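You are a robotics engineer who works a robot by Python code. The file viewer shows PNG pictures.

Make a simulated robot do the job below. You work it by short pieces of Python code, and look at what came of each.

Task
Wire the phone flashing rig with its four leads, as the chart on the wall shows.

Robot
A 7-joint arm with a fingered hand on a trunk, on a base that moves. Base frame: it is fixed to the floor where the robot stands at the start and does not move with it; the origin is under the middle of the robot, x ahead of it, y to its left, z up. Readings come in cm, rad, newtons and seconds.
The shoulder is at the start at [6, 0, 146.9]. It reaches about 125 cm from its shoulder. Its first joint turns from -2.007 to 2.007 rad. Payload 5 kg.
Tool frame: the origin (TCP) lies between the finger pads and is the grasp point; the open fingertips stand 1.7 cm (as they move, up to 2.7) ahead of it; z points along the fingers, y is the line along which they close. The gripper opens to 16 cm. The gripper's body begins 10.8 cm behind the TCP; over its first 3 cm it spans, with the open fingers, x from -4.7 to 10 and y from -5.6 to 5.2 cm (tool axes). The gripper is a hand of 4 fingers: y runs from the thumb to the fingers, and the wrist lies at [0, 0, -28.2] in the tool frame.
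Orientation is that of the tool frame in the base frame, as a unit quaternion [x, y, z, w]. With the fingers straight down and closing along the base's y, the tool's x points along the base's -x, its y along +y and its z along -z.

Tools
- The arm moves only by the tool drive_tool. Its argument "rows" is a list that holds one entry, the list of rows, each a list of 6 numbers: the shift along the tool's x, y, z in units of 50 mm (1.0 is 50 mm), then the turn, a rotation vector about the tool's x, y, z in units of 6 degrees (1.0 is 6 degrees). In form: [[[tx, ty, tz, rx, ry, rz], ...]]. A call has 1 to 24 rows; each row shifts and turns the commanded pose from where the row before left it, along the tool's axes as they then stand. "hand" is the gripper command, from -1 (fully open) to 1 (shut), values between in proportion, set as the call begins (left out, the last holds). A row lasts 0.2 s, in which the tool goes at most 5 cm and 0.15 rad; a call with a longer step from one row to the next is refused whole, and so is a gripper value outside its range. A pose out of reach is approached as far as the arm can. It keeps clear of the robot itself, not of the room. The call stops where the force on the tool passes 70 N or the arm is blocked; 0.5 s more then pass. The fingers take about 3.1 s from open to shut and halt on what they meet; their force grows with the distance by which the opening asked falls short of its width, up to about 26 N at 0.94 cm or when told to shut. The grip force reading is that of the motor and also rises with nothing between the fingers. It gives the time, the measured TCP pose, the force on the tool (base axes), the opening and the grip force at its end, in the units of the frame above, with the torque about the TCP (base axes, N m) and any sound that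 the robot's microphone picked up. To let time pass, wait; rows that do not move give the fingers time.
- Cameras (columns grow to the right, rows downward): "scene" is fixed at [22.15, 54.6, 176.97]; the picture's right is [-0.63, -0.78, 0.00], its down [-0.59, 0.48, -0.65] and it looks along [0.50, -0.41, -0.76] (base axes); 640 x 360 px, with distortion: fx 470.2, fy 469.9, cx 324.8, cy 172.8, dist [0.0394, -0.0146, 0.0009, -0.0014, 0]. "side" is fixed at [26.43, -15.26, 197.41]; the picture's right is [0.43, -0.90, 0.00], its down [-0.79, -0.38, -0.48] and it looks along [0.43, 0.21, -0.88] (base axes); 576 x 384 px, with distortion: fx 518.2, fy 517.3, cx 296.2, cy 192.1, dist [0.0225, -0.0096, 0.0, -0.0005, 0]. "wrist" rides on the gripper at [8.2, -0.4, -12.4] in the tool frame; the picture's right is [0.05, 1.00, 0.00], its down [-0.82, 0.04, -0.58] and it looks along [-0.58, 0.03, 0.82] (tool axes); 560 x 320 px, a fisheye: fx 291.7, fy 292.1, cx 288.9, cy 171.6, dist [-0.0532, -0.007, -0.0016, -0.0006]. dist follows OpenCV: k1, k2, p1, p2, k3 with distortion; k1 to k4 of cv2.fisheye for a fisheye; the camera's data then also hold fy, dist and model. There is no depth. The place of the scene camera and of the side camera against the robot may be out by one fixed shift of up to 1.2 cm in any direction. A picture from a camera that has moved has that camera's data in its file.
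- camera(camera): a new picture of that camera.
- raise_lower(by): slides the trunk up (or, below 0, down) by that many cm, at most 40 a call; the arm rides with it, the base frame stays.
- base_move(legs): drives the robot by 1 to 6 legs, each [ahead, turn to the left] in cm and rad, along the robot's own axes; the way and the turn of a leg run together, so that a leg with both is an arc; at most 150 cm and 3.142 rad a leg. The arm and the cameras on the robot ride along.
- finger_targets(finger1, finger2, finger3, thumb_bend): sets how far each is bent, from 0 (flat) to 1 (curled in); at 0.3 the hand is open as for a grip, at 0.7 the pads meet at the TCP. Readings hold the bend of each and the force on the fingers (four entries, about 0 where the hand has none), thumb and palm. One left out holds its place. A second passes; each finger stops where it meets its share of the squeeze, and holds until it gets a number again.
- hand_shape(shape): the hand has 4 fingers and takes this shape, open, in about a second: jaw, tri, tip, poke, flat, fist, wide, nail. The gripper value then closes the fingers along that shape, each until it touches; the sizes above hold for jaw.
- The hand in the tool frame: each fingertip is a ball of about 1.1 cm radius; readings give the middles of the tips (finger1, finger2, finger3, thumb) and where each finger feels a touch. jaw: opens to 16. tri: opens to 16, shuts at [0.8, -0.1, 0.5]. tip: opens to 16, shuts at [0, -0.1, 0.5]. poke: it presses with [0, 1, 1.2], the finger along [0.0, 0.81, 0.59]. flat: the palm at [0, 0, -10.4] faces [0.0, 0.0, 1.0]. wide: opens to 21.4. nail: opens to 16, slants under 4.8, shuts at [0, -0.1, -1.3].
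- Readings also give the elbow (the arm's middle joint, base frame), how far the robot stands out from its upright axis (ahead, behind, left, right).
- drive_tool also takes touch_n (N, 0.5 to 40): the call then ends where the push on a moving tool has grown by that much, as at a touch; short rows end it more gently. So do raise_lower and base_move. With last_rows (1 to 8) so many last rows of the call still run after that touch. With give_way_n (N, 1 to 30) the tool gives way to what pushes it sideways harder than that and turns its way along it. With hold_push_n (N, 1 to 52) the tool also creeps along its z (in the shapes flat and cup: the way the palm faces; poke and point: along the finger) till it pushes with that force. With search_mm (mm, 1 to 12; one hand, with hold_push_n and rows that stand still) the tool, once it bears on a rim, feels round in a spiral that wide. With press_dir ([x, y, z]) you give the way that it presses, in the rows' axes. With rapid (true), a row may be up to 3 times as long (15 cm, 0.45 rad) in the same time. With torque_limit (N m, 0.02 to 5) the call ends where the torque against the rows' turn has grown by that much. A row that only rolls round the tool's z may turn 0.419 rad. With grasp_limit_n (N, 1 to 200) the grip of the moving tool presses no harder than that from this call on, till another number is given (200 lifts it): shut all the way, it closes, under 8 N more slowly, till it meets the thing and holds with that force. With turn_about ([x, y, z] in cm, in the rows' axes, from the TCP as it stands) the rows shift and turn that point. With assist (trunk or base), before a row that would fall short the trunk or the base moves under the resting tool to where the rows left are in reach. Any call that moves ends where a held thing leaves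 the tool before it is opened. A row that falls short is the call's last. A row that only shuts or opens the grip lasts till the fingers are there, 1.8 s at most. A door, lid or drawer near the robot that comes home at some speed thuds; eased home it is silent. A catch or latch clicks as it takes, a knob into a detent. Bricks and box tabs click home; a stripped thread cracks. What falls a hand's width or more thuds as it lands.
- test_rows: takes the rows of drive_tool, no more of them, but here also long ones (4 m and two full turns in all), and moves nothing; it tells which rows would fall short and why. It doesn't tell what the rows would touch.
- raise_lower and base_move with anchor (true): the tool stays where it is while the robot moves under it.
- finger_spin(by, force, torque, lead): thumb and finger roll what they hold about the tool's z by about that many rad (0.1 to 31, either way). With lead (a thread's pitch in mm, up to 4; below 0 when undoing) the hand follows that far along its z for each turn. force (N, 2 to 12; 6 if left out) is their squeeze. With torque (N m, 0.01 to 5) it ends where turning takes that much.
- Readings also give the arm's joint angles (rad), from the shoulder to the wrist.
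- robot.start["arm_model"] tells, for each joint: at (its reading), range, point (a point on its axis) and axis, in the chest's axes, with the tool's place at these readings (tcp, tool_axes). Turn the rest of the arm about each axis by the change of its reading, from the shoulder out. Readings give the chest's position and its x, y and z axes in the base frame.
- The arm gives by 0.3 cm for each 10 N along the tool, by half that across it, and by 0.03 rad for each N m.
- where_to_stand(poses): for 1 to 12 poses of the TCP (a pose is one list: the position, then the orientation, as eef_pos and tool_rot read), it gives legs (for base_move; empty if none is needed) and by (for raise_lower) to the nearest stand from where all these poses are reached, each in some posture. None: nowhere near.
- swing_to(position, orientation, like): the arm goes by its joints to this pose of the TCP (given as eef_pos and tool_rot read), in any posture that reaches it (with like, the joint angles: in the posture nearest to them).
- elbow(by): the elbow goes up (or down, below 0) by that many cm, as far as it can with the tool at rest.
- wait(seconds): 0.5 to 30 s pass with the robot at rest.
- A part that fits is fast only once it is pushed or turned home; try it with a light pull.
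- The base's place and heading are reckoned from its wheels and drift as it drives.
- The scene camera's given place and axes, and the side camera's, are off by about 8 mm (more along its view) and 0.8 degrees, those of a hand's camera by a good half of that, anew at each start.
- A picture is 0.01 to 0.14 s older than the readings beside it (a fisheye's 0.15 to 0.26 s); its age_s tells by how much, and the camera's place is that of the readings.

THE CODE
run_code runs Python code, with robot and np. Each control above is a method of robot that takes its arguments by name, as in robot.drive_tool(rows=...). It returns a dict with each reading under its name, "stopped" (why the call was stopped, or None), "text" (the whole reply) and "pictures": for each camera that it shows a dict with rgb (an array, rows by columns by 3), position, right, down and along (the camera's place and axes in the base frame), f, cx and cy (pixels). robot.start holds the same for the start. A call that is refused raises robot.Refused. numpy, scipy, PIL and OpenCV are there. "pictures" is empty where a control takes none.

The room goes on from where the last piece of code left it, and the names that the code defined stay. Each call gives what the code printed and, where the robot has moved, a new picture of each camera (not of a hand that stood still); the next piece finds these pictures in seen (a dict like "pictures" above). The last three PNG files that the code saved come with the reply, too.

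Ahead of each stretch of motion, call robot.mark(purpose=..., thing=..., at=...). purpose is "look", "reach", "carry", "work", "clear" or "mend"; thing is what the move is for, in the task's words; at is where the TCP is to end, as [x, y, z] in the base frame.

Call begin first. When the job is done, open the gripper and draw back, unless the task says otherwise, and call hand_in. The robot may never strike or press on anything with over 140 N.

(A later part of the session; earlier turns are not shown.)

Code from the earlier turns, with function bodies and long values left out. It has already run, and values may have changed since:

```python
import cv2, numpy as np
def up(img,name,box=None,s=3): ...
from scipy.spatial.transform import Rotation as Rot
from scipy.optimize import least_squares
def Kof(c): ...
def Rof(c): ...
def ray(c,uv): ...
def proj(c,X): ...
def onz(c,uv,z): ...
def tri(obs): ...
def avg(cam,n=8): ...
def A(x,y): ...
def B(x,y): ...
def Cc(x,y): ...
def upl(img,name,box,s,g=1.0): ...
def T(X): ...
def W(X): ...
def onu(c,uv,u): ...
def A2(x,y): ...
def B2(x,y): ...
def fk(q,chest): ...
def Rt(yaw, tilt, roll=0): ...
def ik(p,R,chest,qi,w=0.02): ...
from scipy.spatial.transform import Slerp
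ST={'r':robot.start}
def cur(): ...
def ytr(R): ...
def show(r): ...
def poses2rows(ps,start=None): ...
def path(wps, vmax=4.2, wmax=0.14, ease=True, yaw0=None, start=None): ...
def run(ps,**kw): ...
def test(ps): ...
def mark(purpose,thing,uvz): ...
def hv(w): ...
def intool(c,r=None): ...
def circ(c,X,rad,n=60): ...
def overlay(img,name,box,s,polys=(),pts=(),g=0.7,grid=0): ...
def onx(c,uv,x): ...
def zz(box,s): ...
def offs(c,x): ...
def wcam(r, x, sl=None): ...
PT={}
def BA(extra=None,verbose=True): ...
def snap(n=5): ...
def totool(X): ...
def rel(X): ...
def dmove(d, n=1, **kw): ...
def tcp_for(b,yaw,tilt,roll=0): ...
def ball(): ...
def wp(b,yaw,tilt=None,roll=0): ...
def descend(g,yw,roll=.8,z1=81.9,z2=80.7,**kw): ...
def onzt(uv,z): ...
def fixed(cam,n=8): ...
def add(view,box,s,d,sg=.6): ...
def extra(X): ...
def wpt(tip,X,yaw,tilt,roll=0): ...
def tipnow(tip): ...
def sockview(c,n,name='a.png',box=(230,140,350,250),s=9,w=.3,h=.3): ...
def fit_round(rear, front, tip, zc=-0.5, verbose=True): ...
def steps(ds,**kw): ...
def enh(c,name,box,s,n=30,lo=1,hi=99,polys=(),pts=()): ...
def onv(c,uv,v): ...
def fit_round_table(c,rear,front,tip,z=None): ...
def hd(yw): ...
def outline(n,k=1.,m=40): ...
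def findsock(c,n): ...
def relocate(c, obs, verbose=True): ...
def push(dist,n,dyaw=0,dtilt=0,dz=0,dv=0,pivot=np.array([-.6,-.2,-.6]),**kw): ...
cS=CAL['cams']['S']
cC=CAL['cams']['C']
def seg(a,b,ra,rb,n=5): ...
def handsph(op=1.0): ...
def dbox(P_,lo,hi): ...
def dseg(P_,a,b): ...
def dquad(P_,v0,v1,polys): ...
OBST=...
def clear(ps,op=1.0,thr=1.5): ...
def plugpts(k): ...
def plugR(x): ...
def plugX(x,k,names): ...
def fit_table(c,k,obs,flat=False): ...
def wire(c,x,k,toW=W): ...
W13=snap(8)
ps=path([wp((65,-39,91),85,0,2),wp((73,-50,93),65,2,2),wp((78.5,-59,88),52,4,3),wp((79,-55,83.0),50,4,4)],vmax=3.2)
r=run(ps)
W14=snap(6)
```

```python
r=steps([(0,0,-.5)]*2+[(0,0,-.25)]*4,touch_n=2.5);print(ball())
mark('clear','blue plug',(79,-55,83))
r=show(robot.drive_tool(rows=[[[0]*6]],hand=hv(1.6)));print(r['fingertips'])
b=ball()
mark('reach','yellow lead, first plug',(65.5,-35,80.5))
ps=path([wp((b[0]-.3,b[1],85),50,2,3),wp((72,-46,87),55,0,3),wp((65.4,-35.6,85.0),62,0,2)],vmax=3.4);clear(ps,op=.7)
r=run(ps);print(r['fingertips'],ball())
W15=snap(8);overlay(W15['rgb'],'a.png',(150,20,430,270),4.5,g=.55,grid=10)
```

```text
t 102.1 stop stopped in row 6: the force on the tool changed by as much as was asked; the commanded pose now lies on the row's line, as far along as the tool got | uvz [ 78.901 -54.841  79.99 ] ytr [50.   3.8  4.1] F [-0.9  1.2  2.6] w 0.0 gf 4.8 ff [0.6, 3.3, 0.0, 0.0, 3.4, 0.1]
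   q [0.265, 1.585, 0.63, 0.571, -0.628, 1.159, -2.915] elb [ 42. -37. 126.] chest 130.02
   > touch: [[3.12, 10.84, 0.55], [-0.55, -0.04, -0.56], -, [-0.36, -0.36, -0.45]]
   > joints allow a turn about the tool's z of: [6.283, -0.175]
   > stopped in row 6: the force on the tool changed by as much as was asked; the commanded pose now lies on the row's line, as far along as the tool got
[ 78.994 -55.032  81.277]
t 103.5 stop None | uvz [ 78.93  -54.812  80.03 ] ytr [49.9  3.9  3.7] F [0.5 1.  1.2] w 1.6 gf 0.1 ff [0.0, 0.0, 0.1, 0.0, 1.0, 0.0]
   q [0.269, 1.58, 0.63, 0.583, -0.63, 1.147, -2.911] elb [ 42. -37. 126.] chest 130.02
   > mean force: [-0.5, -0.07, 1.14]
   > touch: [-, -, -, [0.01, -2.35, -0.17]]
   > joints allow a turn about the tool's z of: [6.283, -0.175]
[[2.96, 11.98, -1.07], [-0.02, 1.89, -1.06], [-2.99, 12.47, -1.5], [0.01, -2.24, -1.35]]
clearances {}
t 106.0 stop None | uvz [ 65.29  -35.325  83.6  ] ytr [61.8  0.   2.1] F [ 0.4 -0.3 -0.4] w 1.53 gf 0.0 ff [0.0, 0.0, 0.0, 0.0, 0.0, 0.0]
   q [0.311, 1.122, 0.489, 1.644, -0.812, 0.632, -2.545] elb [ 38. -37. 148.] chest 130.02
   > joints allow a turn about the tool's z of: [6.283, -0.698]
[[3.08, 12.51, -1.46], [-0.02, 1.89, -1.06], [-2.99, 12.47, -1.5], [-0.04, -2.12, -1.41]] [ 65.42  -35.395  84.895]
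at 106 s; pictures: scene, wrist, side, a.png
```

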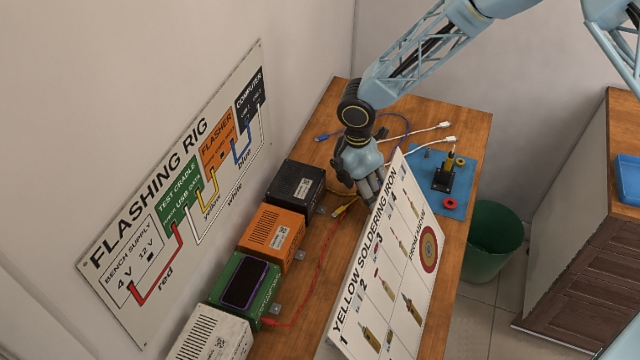

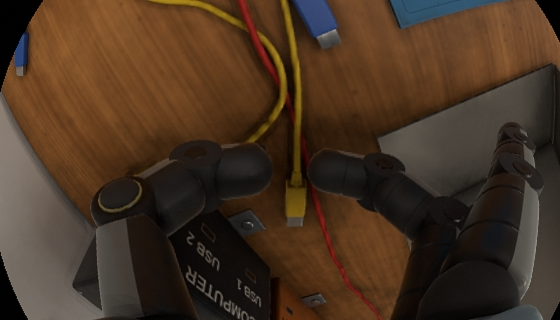

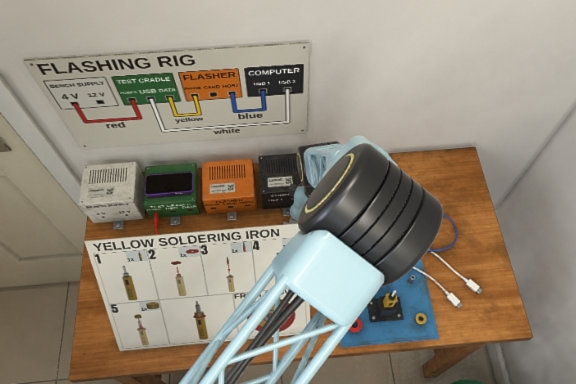

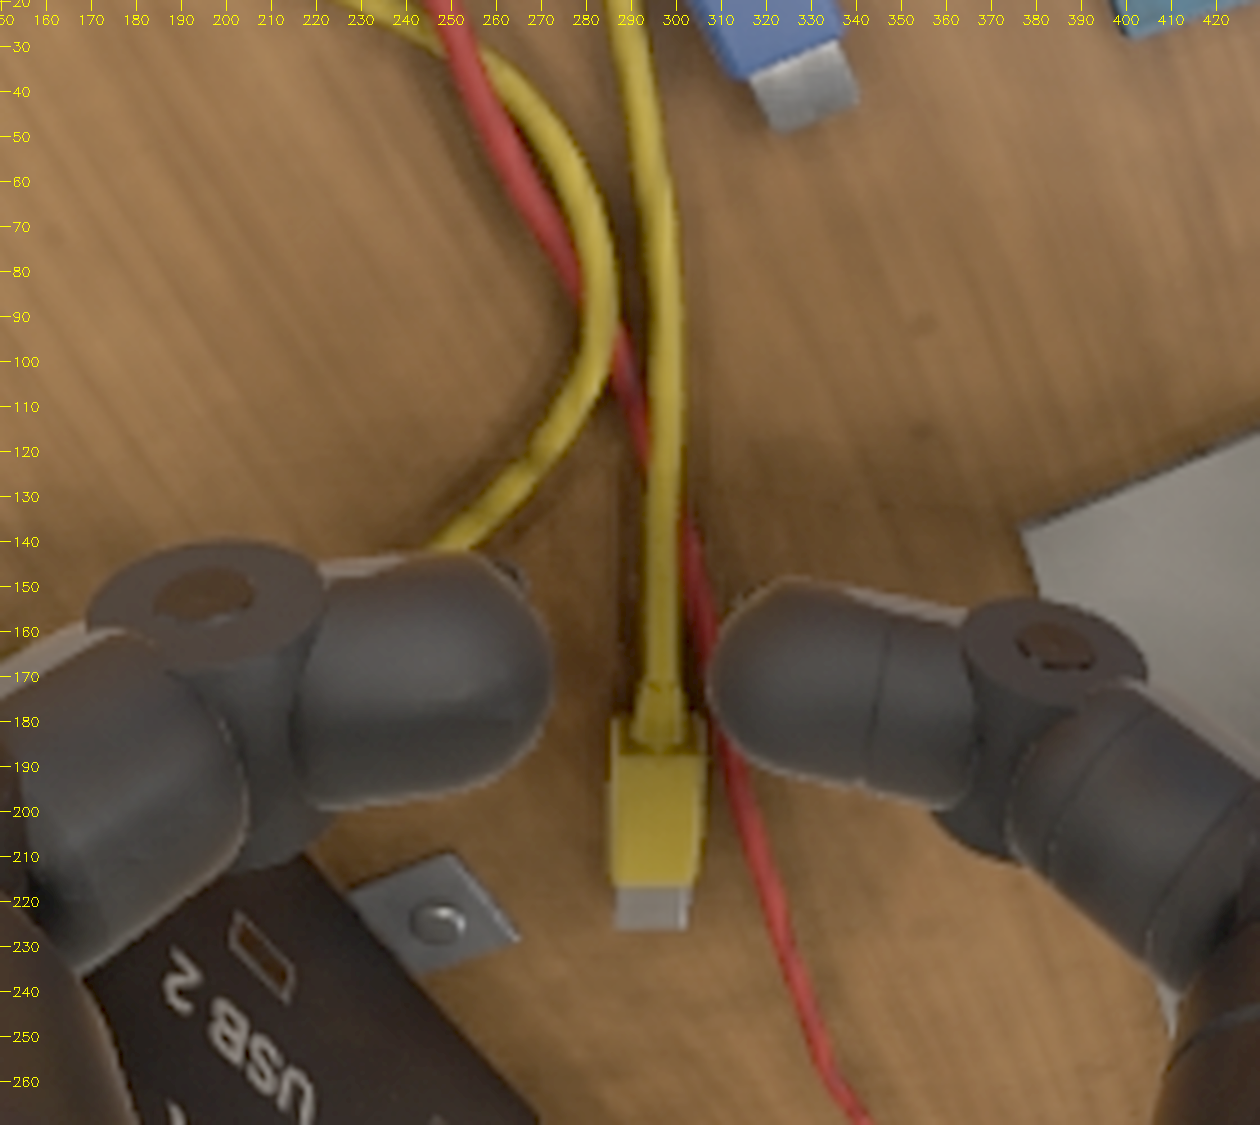

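```python
overlay(W15['rgb'],'a.png',(270,155,330,235),13,g=.55,grid=5)
xy=fit_table(W15,'yel',{'rr':(285.7,187.3),'rl':(306,187.3),'fr':(285.3,216.2),'fl':(304.3,216.2),'tr':(286.4,226),'tl':(302.3,226.2),'br':(285.7,179.5),'bl':(305.8,179.5)})
overlay(W15['rgb'],'b.png',(270,155,330,235),13,wire(W15,xy,'yel'),g=.55,grid=5)
print('red',T(onz(W15,[(303,140),(307,160),(312,185),(318,210)],80.25)))
g=xy[:2]-1.1*hd(xy[3]);print(g)
for yaw in(45,50,55,60):
    a=wp((g[0],g[1],81.6),yaw,0,2);print(yaw,end=' ');clear([(W(a[:3]),Rt(*a[3:]))],op=.4)
print('corner',T(onz(W15,(218,210),80.0)))
```

```text
rear [ 66.615 -31.311  80.506] yaw,pitch,roll [63.7  0.5  1.7] rms 0.65
red [[ 64.834 -34.056  80.25 ]
 [ 65.212 -32.542  80.25 ]
 [ 65.729 -30.439  80.25 ]
 [ 66.247 -27.981  80.25 ]]
[ 66.128 -32.297]
45 clearances {('th', 'black box'): (1.0, 0), ('f1', 'rib2'): (0.7, 0), ('f3', 'rib2'): (1.0, 0)}
50 clearances {('th', 'black box'): (0.4, 0), ('f3', 'rib2'): (0.0, 0)}
55 clearances {('th', 'black box'): (-0.1, 0), ('f3', 'rib2'): (-0.7, 0)}
60 clearances {('th', 'black box'): (-0.4, 0), ('f3', 'rib2'): (-0.7, 0)}
corner [ 73.314 -31.235  80.   ]
at 106 s; pictures: a.png, b.png
```

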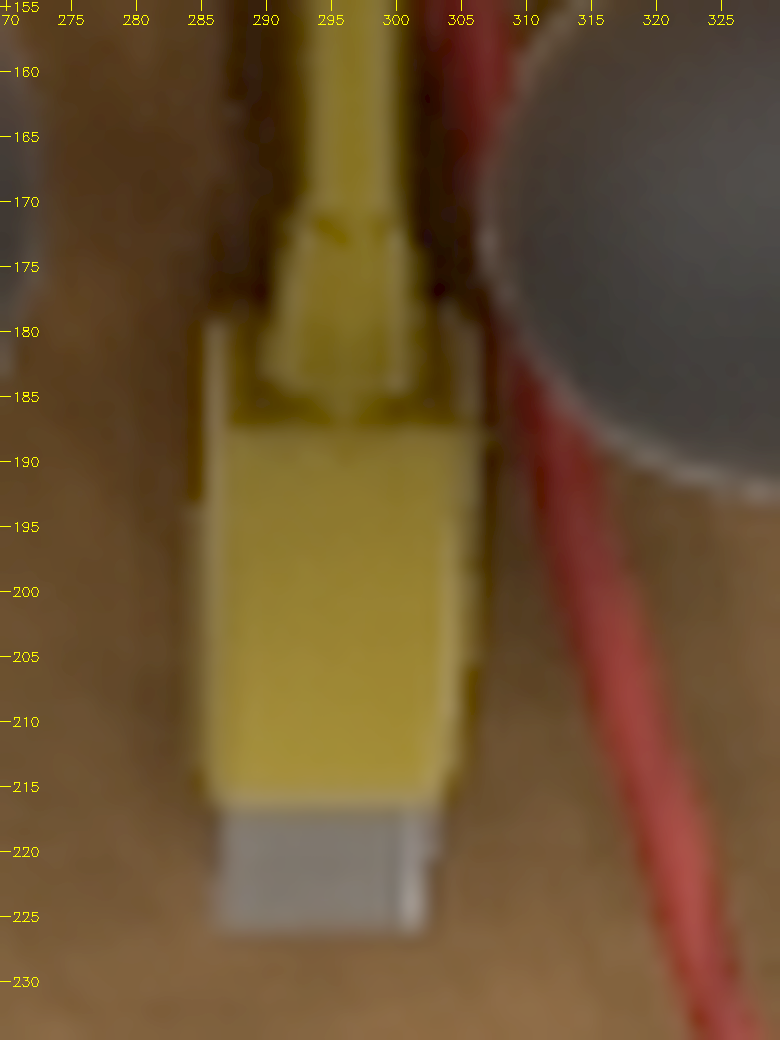

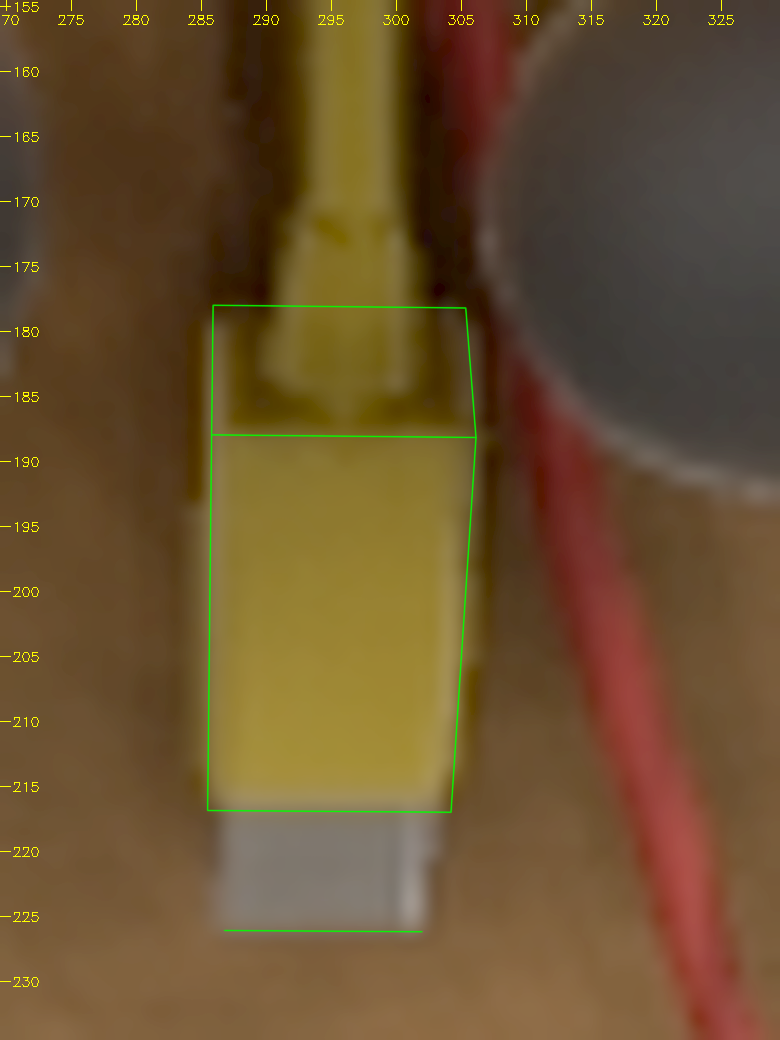

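```python
a=wp((g[0],g[1],82.6),45,0,3)
ps=path([wp((66,-34,84.3),50,0,3),a],vmax=1.0,wmax=.06)+path([wp((g[0],g[1],81.1),45,0,3)],vmax=.22,ease=False,start=(W(a[:3]),Rt(*a[3:])));clear(ps,op=.5)
r=run(ps,hand=hv(1.2),touch_n=5);print(r['fingertips'],ball())
W16=snap(8);overlay(W16['rgb'],'a.png',(220,100,360,250),7,g=.55,grid=5)
```

```text
clearances {('f3', 'rib2'): (-0.7, 3), ('th', 'black box'): (1.0, 13), ('f1', 'rib2'): (0.7, 6)}
t 109.6 stop None | uvz [ 65.923 -32.527  79.88 ] ytr [45.1  0.1  3. ] F [-0.2 -0.3  2.9] w 1.18 gf 0.1 ff [0.0, 0.0, 0.5, 0.1, 2.7, 0.1]
   q [0.227, 1.164, 0.419, 1.625, -0.737, 0.569, -2.272] elb [ 41. -34. 146.] chest 130.03
   > touch: [-, -, [-3.62, 13.68, -1.24], [0.02, -2.01, -0.26]]
   > joints allow a turn about the tool's z of: [6.283, -1.047]
[[3.08, 12.51, -1.46], [-0.04, 1.62, -1.18], [-2.99, 12.47, -1.5], [0.02, -1.92, -1.31]] [ 66.039 -32.647  81.173]
at 110 s; pictures: scene, wrist, side, a.png
```

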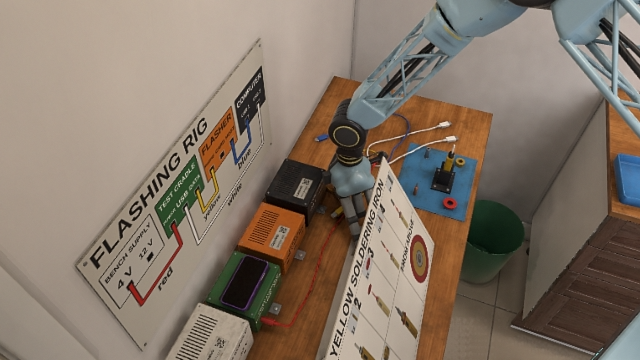

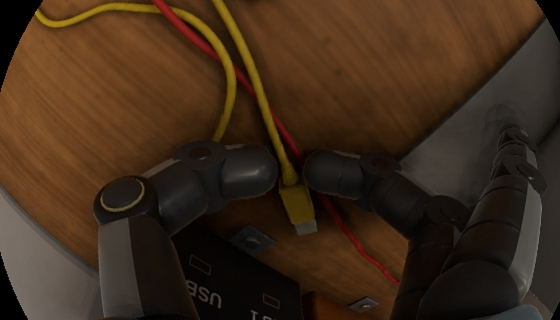

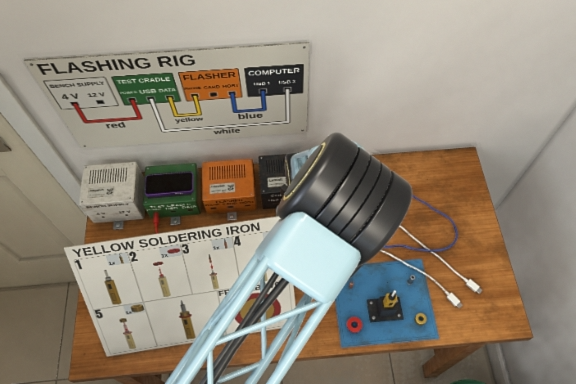

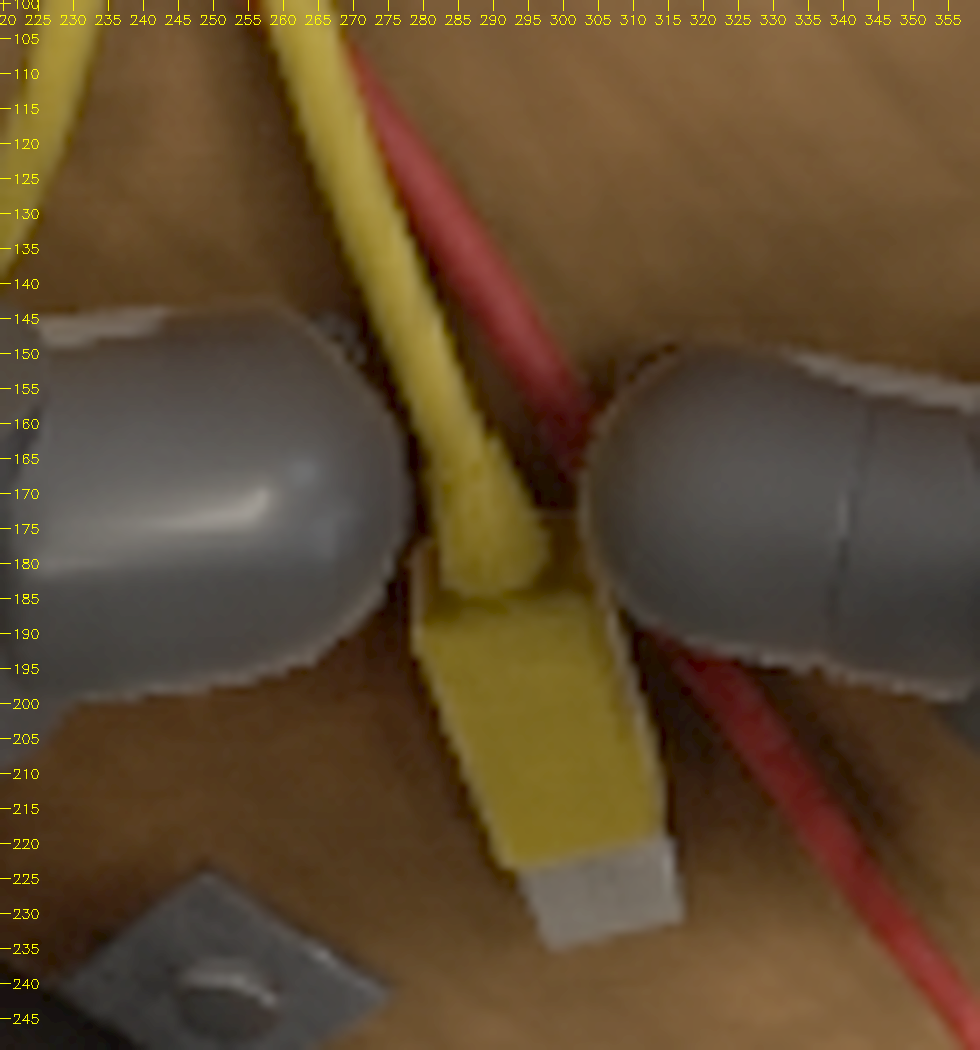

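```python
S1=fixed('side',8);C1=fixed('scene',8)
overlay(S1['rgb'],'a.png',(50,205,330,370),4.5,[proj(cS,np.array([PT['sign TL'],PT['sign TR'],PT['sign BR']]))],g=.9,grid=10)
overlay(C1['rgb'],'b.png',(300,135,470,360),4.5,[proj(cC,np.array([PT['sign TL'],PT['sign TR'],PT['sign BR']]))],g=.9,grid=10)
```

```text
at 110 s; pictures: a.png, b.png
```

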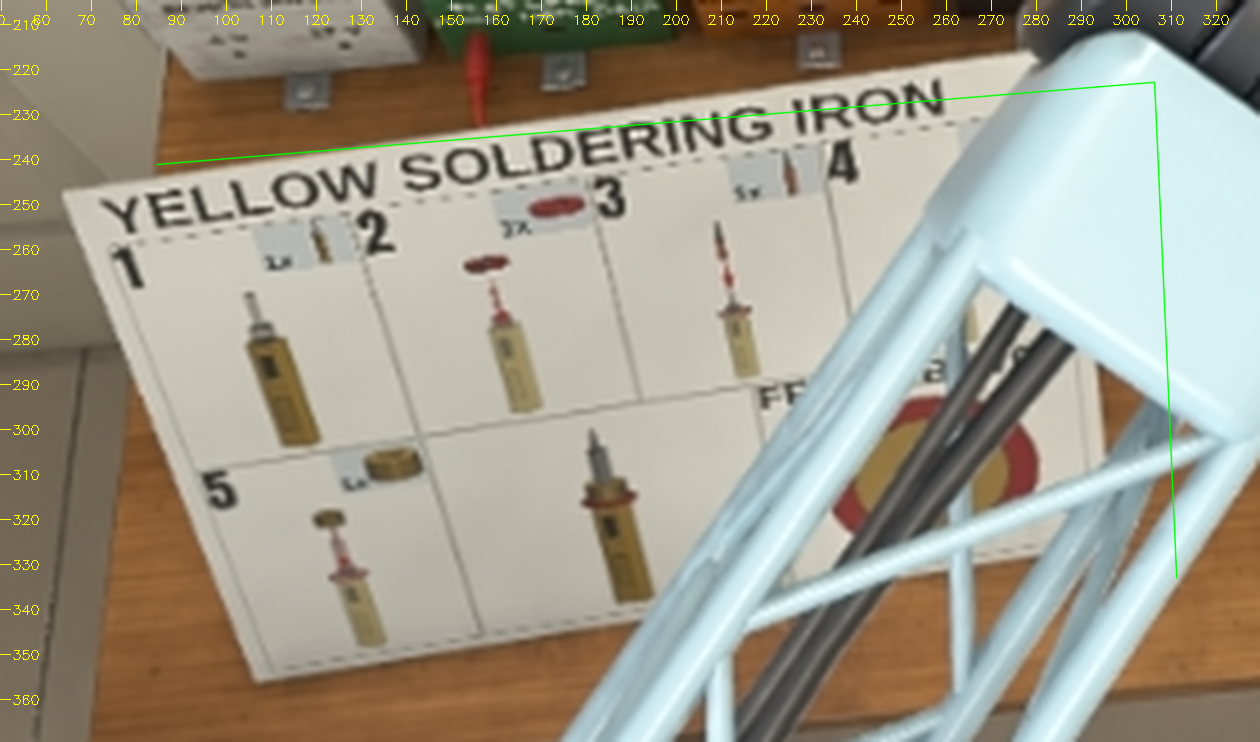

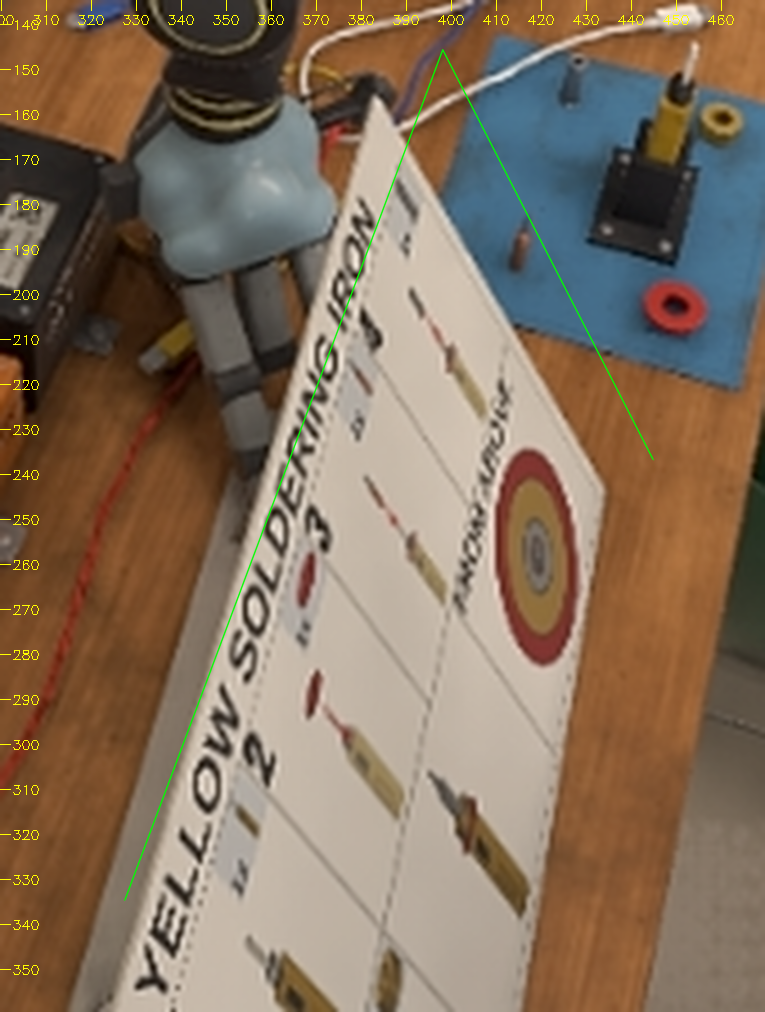

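```python
fa=zz((50,205),4.5);fb=zz((300,135),4.5)
BL0=T(onz(cS,(120.2,350.8),80.46))
old=np.array([T(PT['sign TL']),T(PT['sign TR']),T(PT['sign BR']),BL0])
new=np.array([T(onz(cS,fa(62,190),old[0,2])),T(onz(cC,fb(376,95),old[1,2])),T(onz(cC,fb(605,492),old[2,2])),T(onz(cS,fa(254,683),80.46))])
print(old,new,new-old,np.linalg.norm(new-old,axis=1))
SC=np.array([51,-11.3])
def signfit(old,new):
    f=lambda x:((old[:,:2]-SC)@np.array([[np.cos(x[2]),np.sin(x[2])],[-np.sin(x[2]),np.cos(x[2])]])+SC+x[:2]-new[:,:2]).ravel()
    s=least_squares(f,[0,0,0]);print('sign shift',s.x[:2],'turn',np.degrees(s.x[2]),'res',s.fun.round(2));return s.x
SG=signfit(old,new)
def tosign(P_):
    a=SG[2];Q=P_.copy();Q[:,:2]=(P_[:,:2]-SC-SG[:2])@np.array([[np.cos(a),-np.sin(a)],[np.sin(a),np.cos(a)]])+SC;return Q
if 'OB0' not in globals(): OB0=dict(OBST)
for k in('sign','rib1','rib2'): OBST[k]=(lambda f:lambda P_:f(tosign(P_)))(OB0[k])
_hs=handsph
def handsph2(op=1.0):
    H=_hs(op)
    for nm,x in(('f1',3),('f3',-3)): H[nm]=H[nm]+[(np.array([x+s,13.6,-1.2]),.15) for s in(-.6,.6)]
    return H
handsph=handsph2
def clear(ps,op=1.0,thr=1.5,skip=0):
    H=handsph(op);worst={};full=[];prev=cur()
    for p,R in ps:
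        for t in(.34,.67,1): full.append((prev[0]+(p-prev[0])*t,Slerp([0,1],Rot.from_matrix([prev[1],R]))(t).as_matrix()))
        prev=(p,R)
    for i,(p,R) in enumerate(full):
        if i<skip*3: continue
        for h,L in H.items():
            P_=T(p+np.array([l[0] for l in L])@R.T);rad=np.array([l[1] for l in L])
            for o,f in OBST.items():
                d=(f(P_)-rad).min()
                if d<thr and d<worst.get((h,o),(9,))[0]: worst[(h,o)]=(round(float(d),1),i//3)
    print('clearances',worst);return min([w[0] for w in worst.values()]+[thr])
def go(ps,op=1.0,need=0.3,skip=0,**kw):
    if clear(ps,op,skip=skip)<need: raise RuntimeError('path too near an obstacle; nothing moved')
    return run(ps,**kw)
clear([cur()],op=.5)
```

```text
[[ 55.772   9.622 106.707]
 [ 56.216 -32.397 106.845]
 [ 41.241 -32.712  80.517]
 [ 40.773   9.343  80.46 ]] [[ 54.893  13.363 106.707]
 [ 58.231 -28.557 106.845]
 [ 43.181 -29.761  80.517]
 [ 39.829  12.299  80.46 ]] [[-0.879  3.741 -0.   ]
 [ 2.015  3.841  0.   ]
 [ 1.94   2.951  0.   ]
 [-0.944  2.956  0.   ]] [3.843 4.337 3.532 3.103]
sign shift [0.511 3.539] turn 3.8472380913381343 res [-0.02  0.07 -0.1   0.1   0.03 -0.02  0.09 -0.15]
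clearances {('th', 'black box'): (1.2, 0), ('f3', 'rib2'): (0.6, 0)}
at 110 s; pictures: none, as the robot has not moved
```

```python
c=snap(8);overlay(c['rgb'],'a.png',(0,0,560,320),2,g=.6,grid=40)
s_=fixed('side');overlay(s_['rgb'],'b.png',(0,0,576,384),2,g=.7,grid=40)
s2=fixed('scene');overlay(s2['rgb'],'c.png',(0,0,640,360),2,g=.7,grid=40)
```

```text
at 110 s; pictures: a.png, b.png, c.png
```

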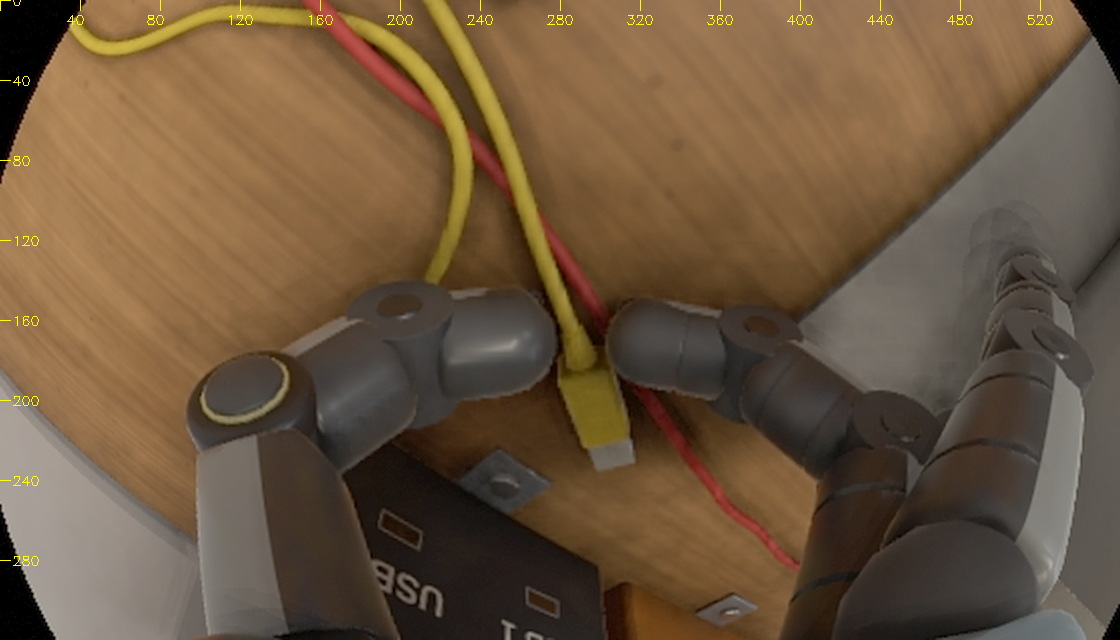

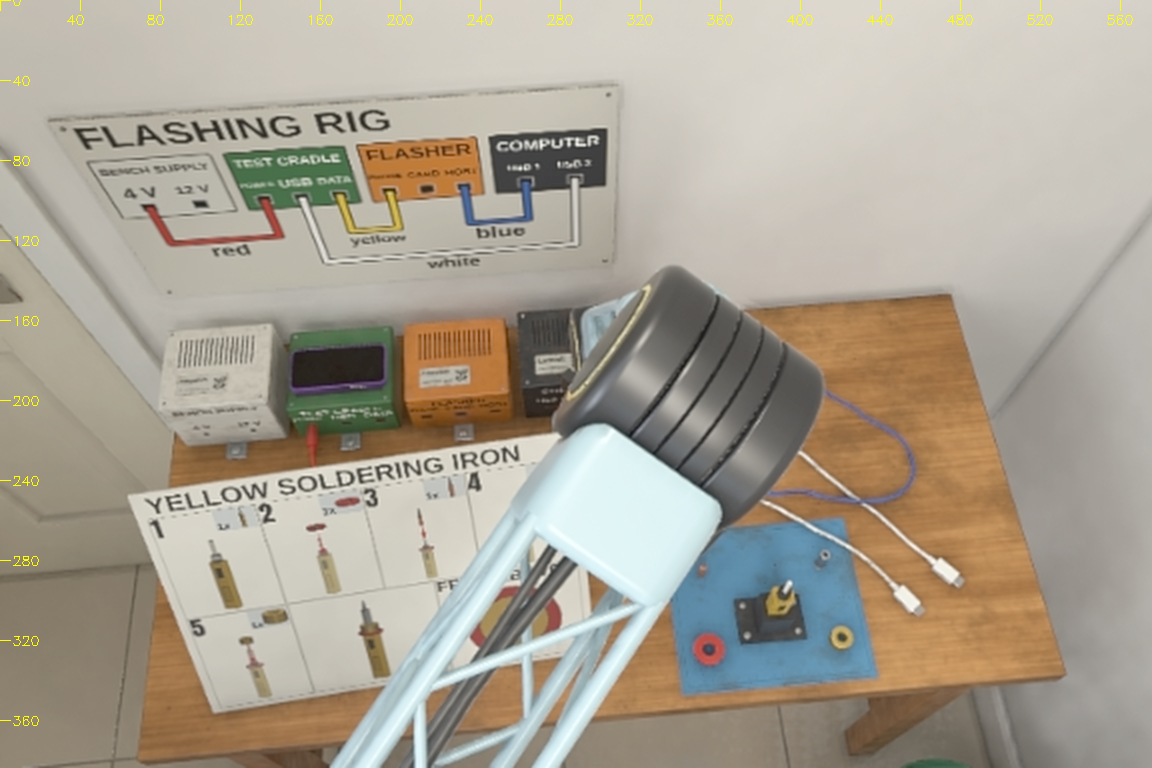

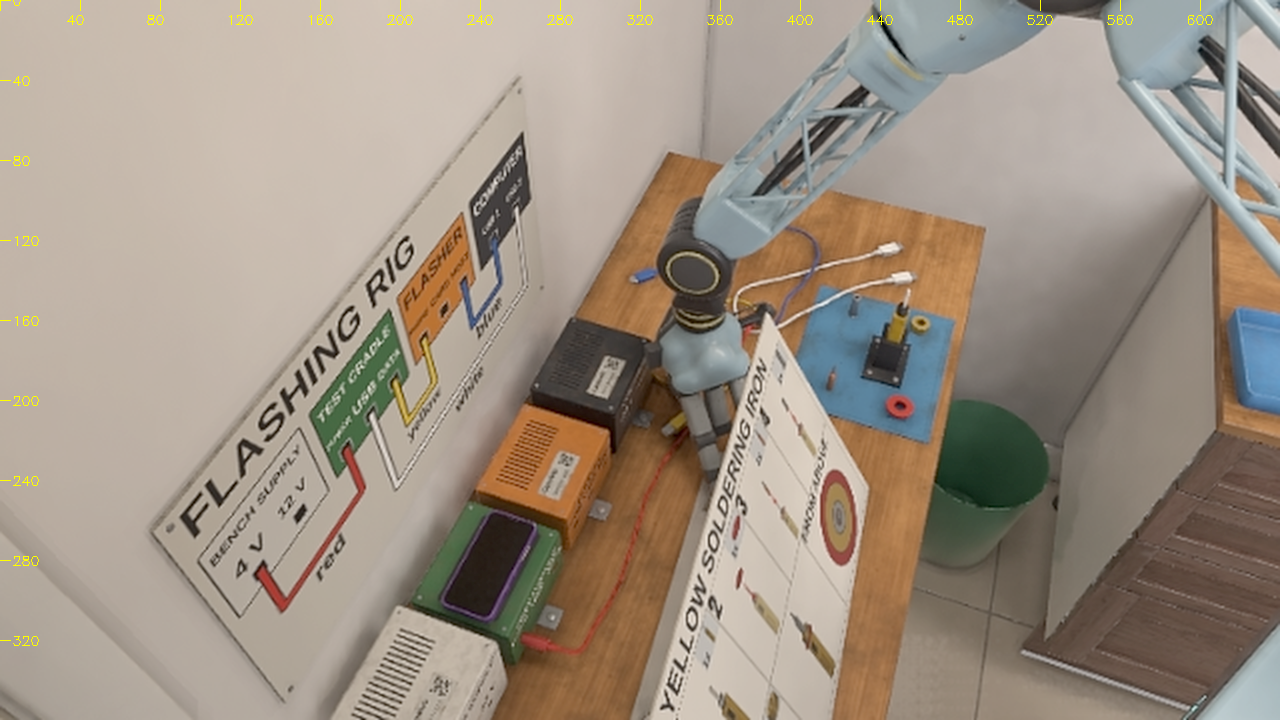

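```python
show(ST['r']);print(ball());print(ST['r']['text'])
c=snap(15);overlay(c['rgb'],'a.png',(240,120,360,250),8,g=.5,grid=10)
```

```text
t 109.6 stop None | uvz [ 65.923 -32.527  79.88 ] ytr [45.1  0.1  3. ] F [-0.2 -0.3  2.9] w 1.18 gf 0.1 ff [0.0, 0.0, 0.5, 0.1, 2.7, 0.1]
   q [0.227, 1.164, 0.419, 1.625, -0.737, 0.569, -2.272] elb [ 41. -34. 146.] chest 130.03
   > touch: [-, -, [-3.62, 13.68, -1.24], [0.02, -2.01, -0.26]]
   > joints allow a turn about the tool's z of: [6.283, -1.047]
[ 66.039 -32.647  81.173]
t: 109.6
eef_pos: [73.3, 5.56, 79.88]
tool_rot: [-0.613, 0.789, 0.021, -0.015]
contact_force: [0.0, -0.4, 2.9]
torque: [-0.01, -0.04, 0.05]
grip_width: 1.18
finger_force: 0.1
shape: nail
bend: [0.01, 0.72, 0.01, 0.58]
finger forces: [0.0, 0.0, 0.5, 0.1, 2.7, 0.1]
fingertips: [[3.08, 12.51, -1.46], [-0.04, 1.62, -1.18], [-2.99, 12.47, -1.5], [0.02, -1.92, -1.31]]
touch: [-, -, [-3.62, 13.68, -1.24], [0.02, -2.01, -0.26]]
joint angles: [0.227, 1.164, 0.419, 1.625, -0.737, 0.569, -2.272]
elbow: [52.71, -8.84, 146.14]
joints allow a turn about the tool's z of: [6.283, -1.047]
trunk travel left (down, up): [-65.5, 33.5]
robot x, y, heading: [0.2, 0.26, -0.003]
stands out: [82.4, 31.0, 35.0, 35.0]
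chest position: [-0.08, 0.06, 130.03]
chest axes: [[1.0, 0.0, 0.0001], [0.0, 1.0, 0.0], [-0.0001, 0.0, 1.0]]
at 110 s; pictures: a.png
```

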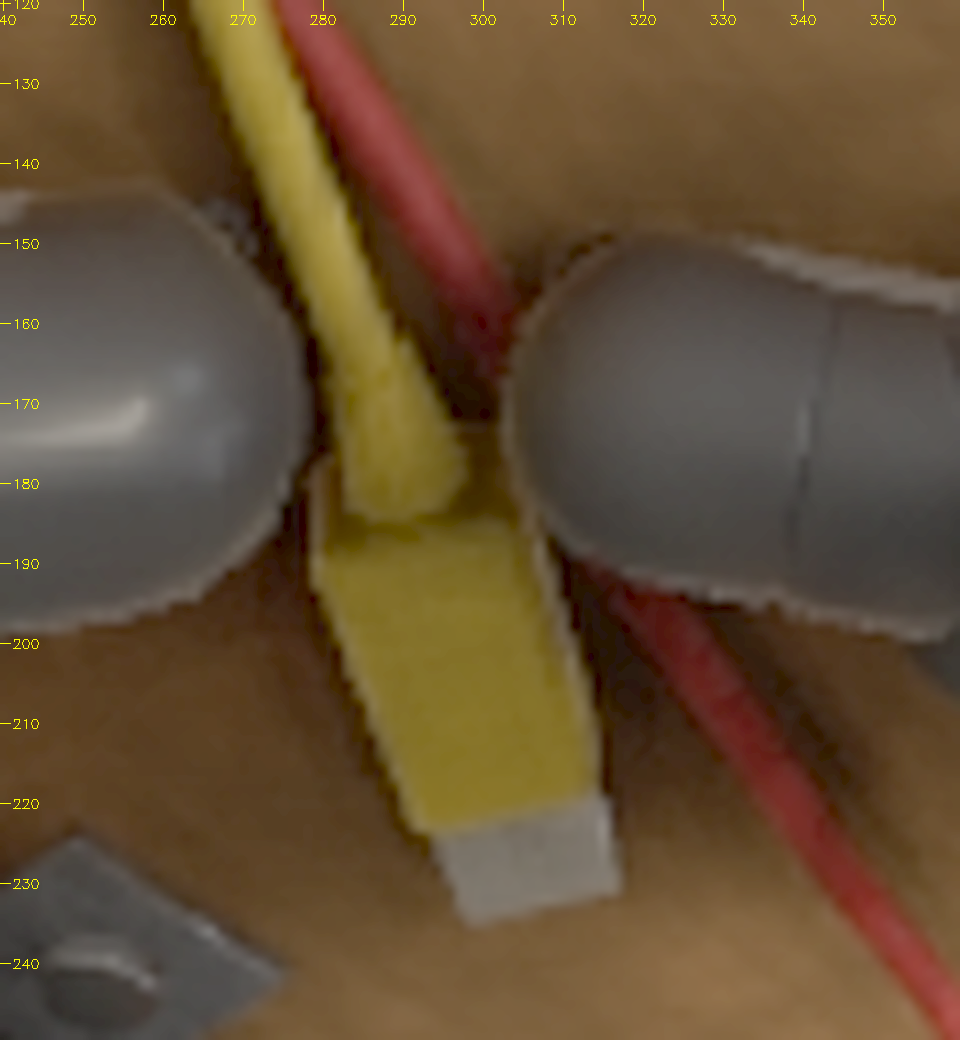

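```python
mark('reach','yellow lead, first plug',T(cur()[0]))
r=show(robot.drive_tool(rows=[[[0]*6]*5],hand=1,grasp_limit_n=5))
print(r['fingertips'])
c=snap(10);overlay(c['rgb'],'a.png',(240,120,360,250),8,g=.5,grid=10);overlay(c['rgb'],'b.png',(0,0,560,320),2,g=.6,grid=40)
```

```text
t 111.6 stop None | uvz [ 66.038 -32.351  79.88 ] ytr [45.1 -0.1  3.6] F [-1.5  1.   4.1] w 0.0 gf 4.8 ff [2.7, 1.6, 1.2, 0.0, 2.8, 0.0]
   q [0.229, 1.166, 0.424, 1.62, -0.731, 0.583, -2.278] elb [ 40. -34. 146.] chest 130.02
   > mean force: [-0.2, -0.41, 3.56]
   > touch: [[2.98, 11.06, 0.3], [-0.02, -0.13, -0.86], [-3.0, 11.32, 0.42], [-0.24, -0.71, -0.78]]
   > joints allow a turn about the tool's z of: [6.283, -1.047]
[[3.01, 11.14, -0.4], [-0.03, 0.76, -1.17], [-2.96, 11.37, -0.61], [0.03, -1.6, -1.34]]
at 112 s; pictures: scene, wrist, side, a.png, b.png
```

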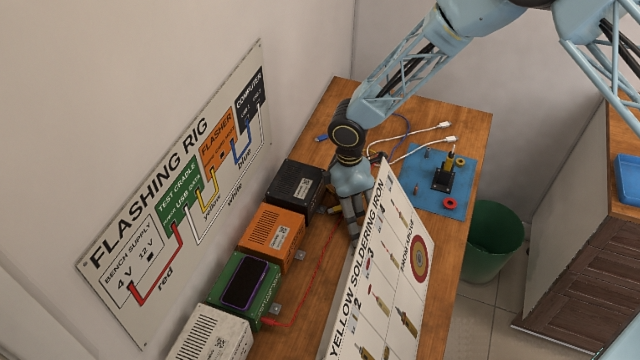

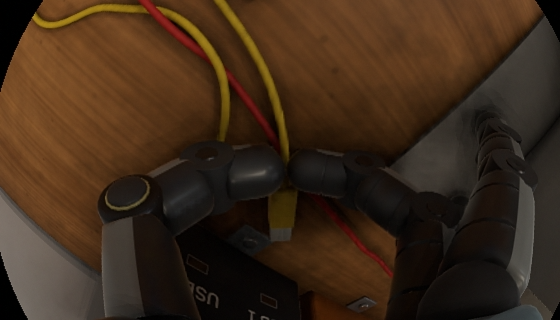

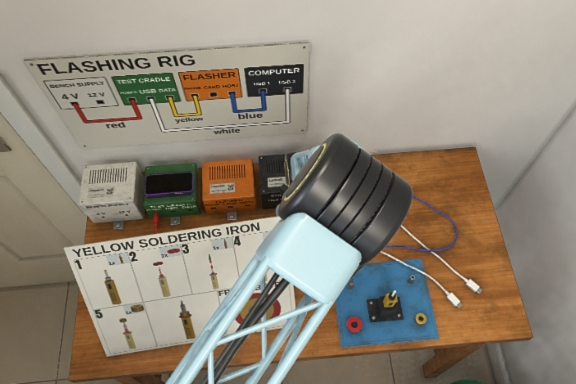

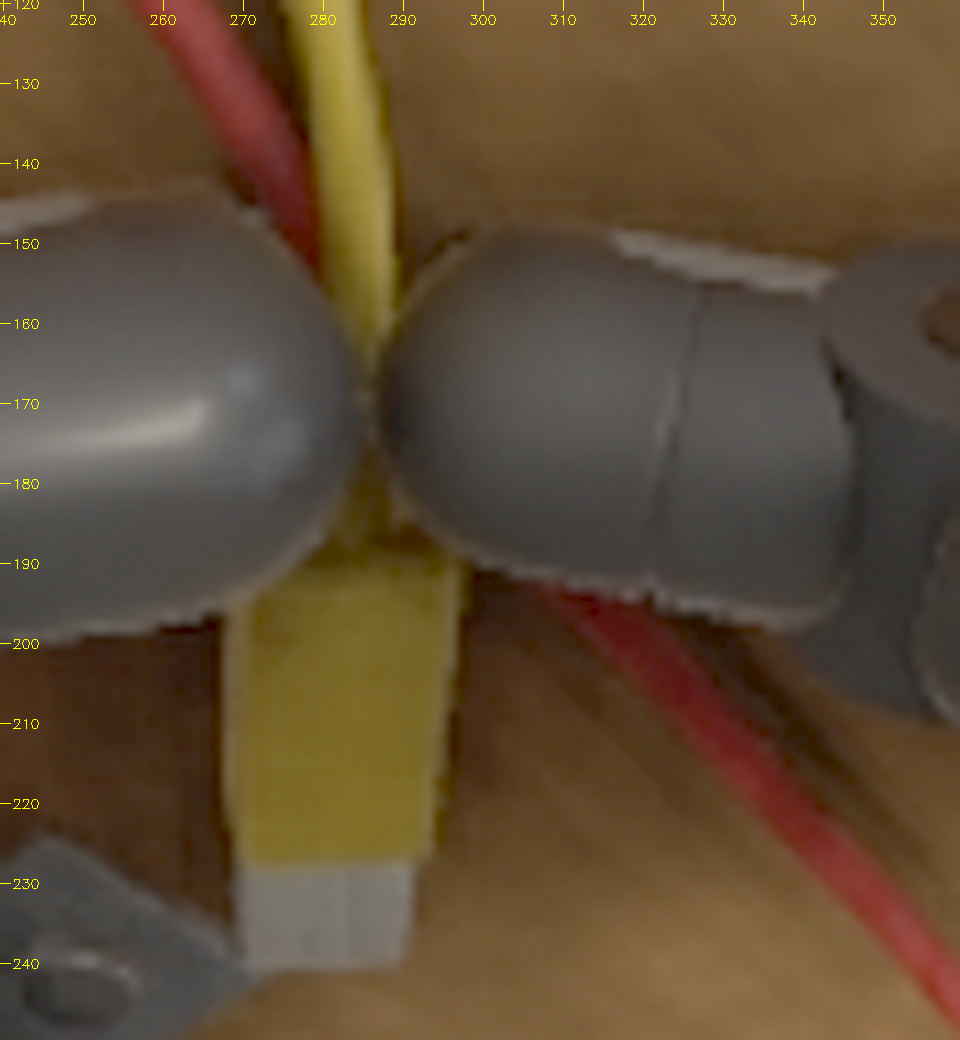

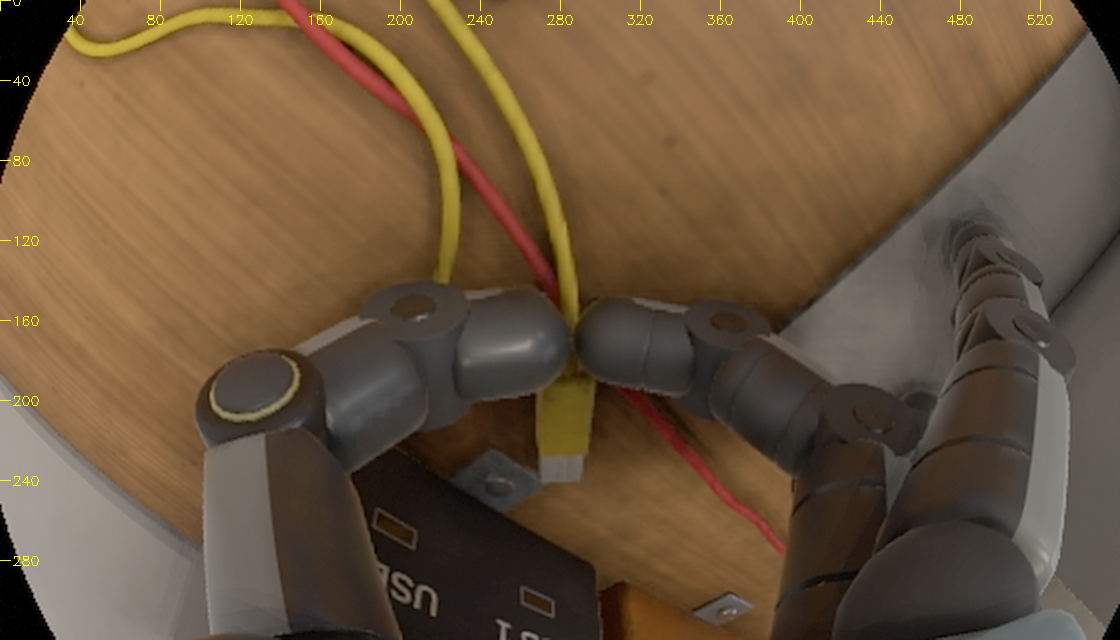

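```python
mark('carry','yellow lead, first plug',[68,-11.3,83.9])
r=steps([[0,0,.6],[.05,-.05,.8],[.1,-.1,.9],[.1,-.1,.9]])
print(r['fingertips'])
c=snap(10);overlay(c['rgb'],'a.png',(240,120,360,250),8,g=.5,grid=10);overlay(c['rgb'],'b.png',(0,0,560,320),2,g=.6,grid=40)
```

```text
t 113.0 stop None | uvz [ 66.304 -32.648  82.83 ] ytr [45.1 -0.   2.9] F [-0.1  1.1 -0.3] w 0.0 gf 4.2 ff [0.0, 1.8, 0.0, 0.0, 2.6, 0.1]
   q [0.243, 1.121, 0.442, 1.641, -0.721, 0.602, -2.283] elb [ 40. -35. 148.] chest 130.02
   > touch: [-, [-0.12, -0.11, -0.86], -, [-0.16, -0.57, -0.94]]
   > joints allow a turn about the tool's z of: [6.283, -1.047]
[[3.01, 10.28, 0.11], [-0.03, 0.76, -1.17], [-3.09, 10.82, -0.21], [0.03, -1.6, -1.34]]
at 113 s; pictures: scene, wrist, side, a.png, b.png
```

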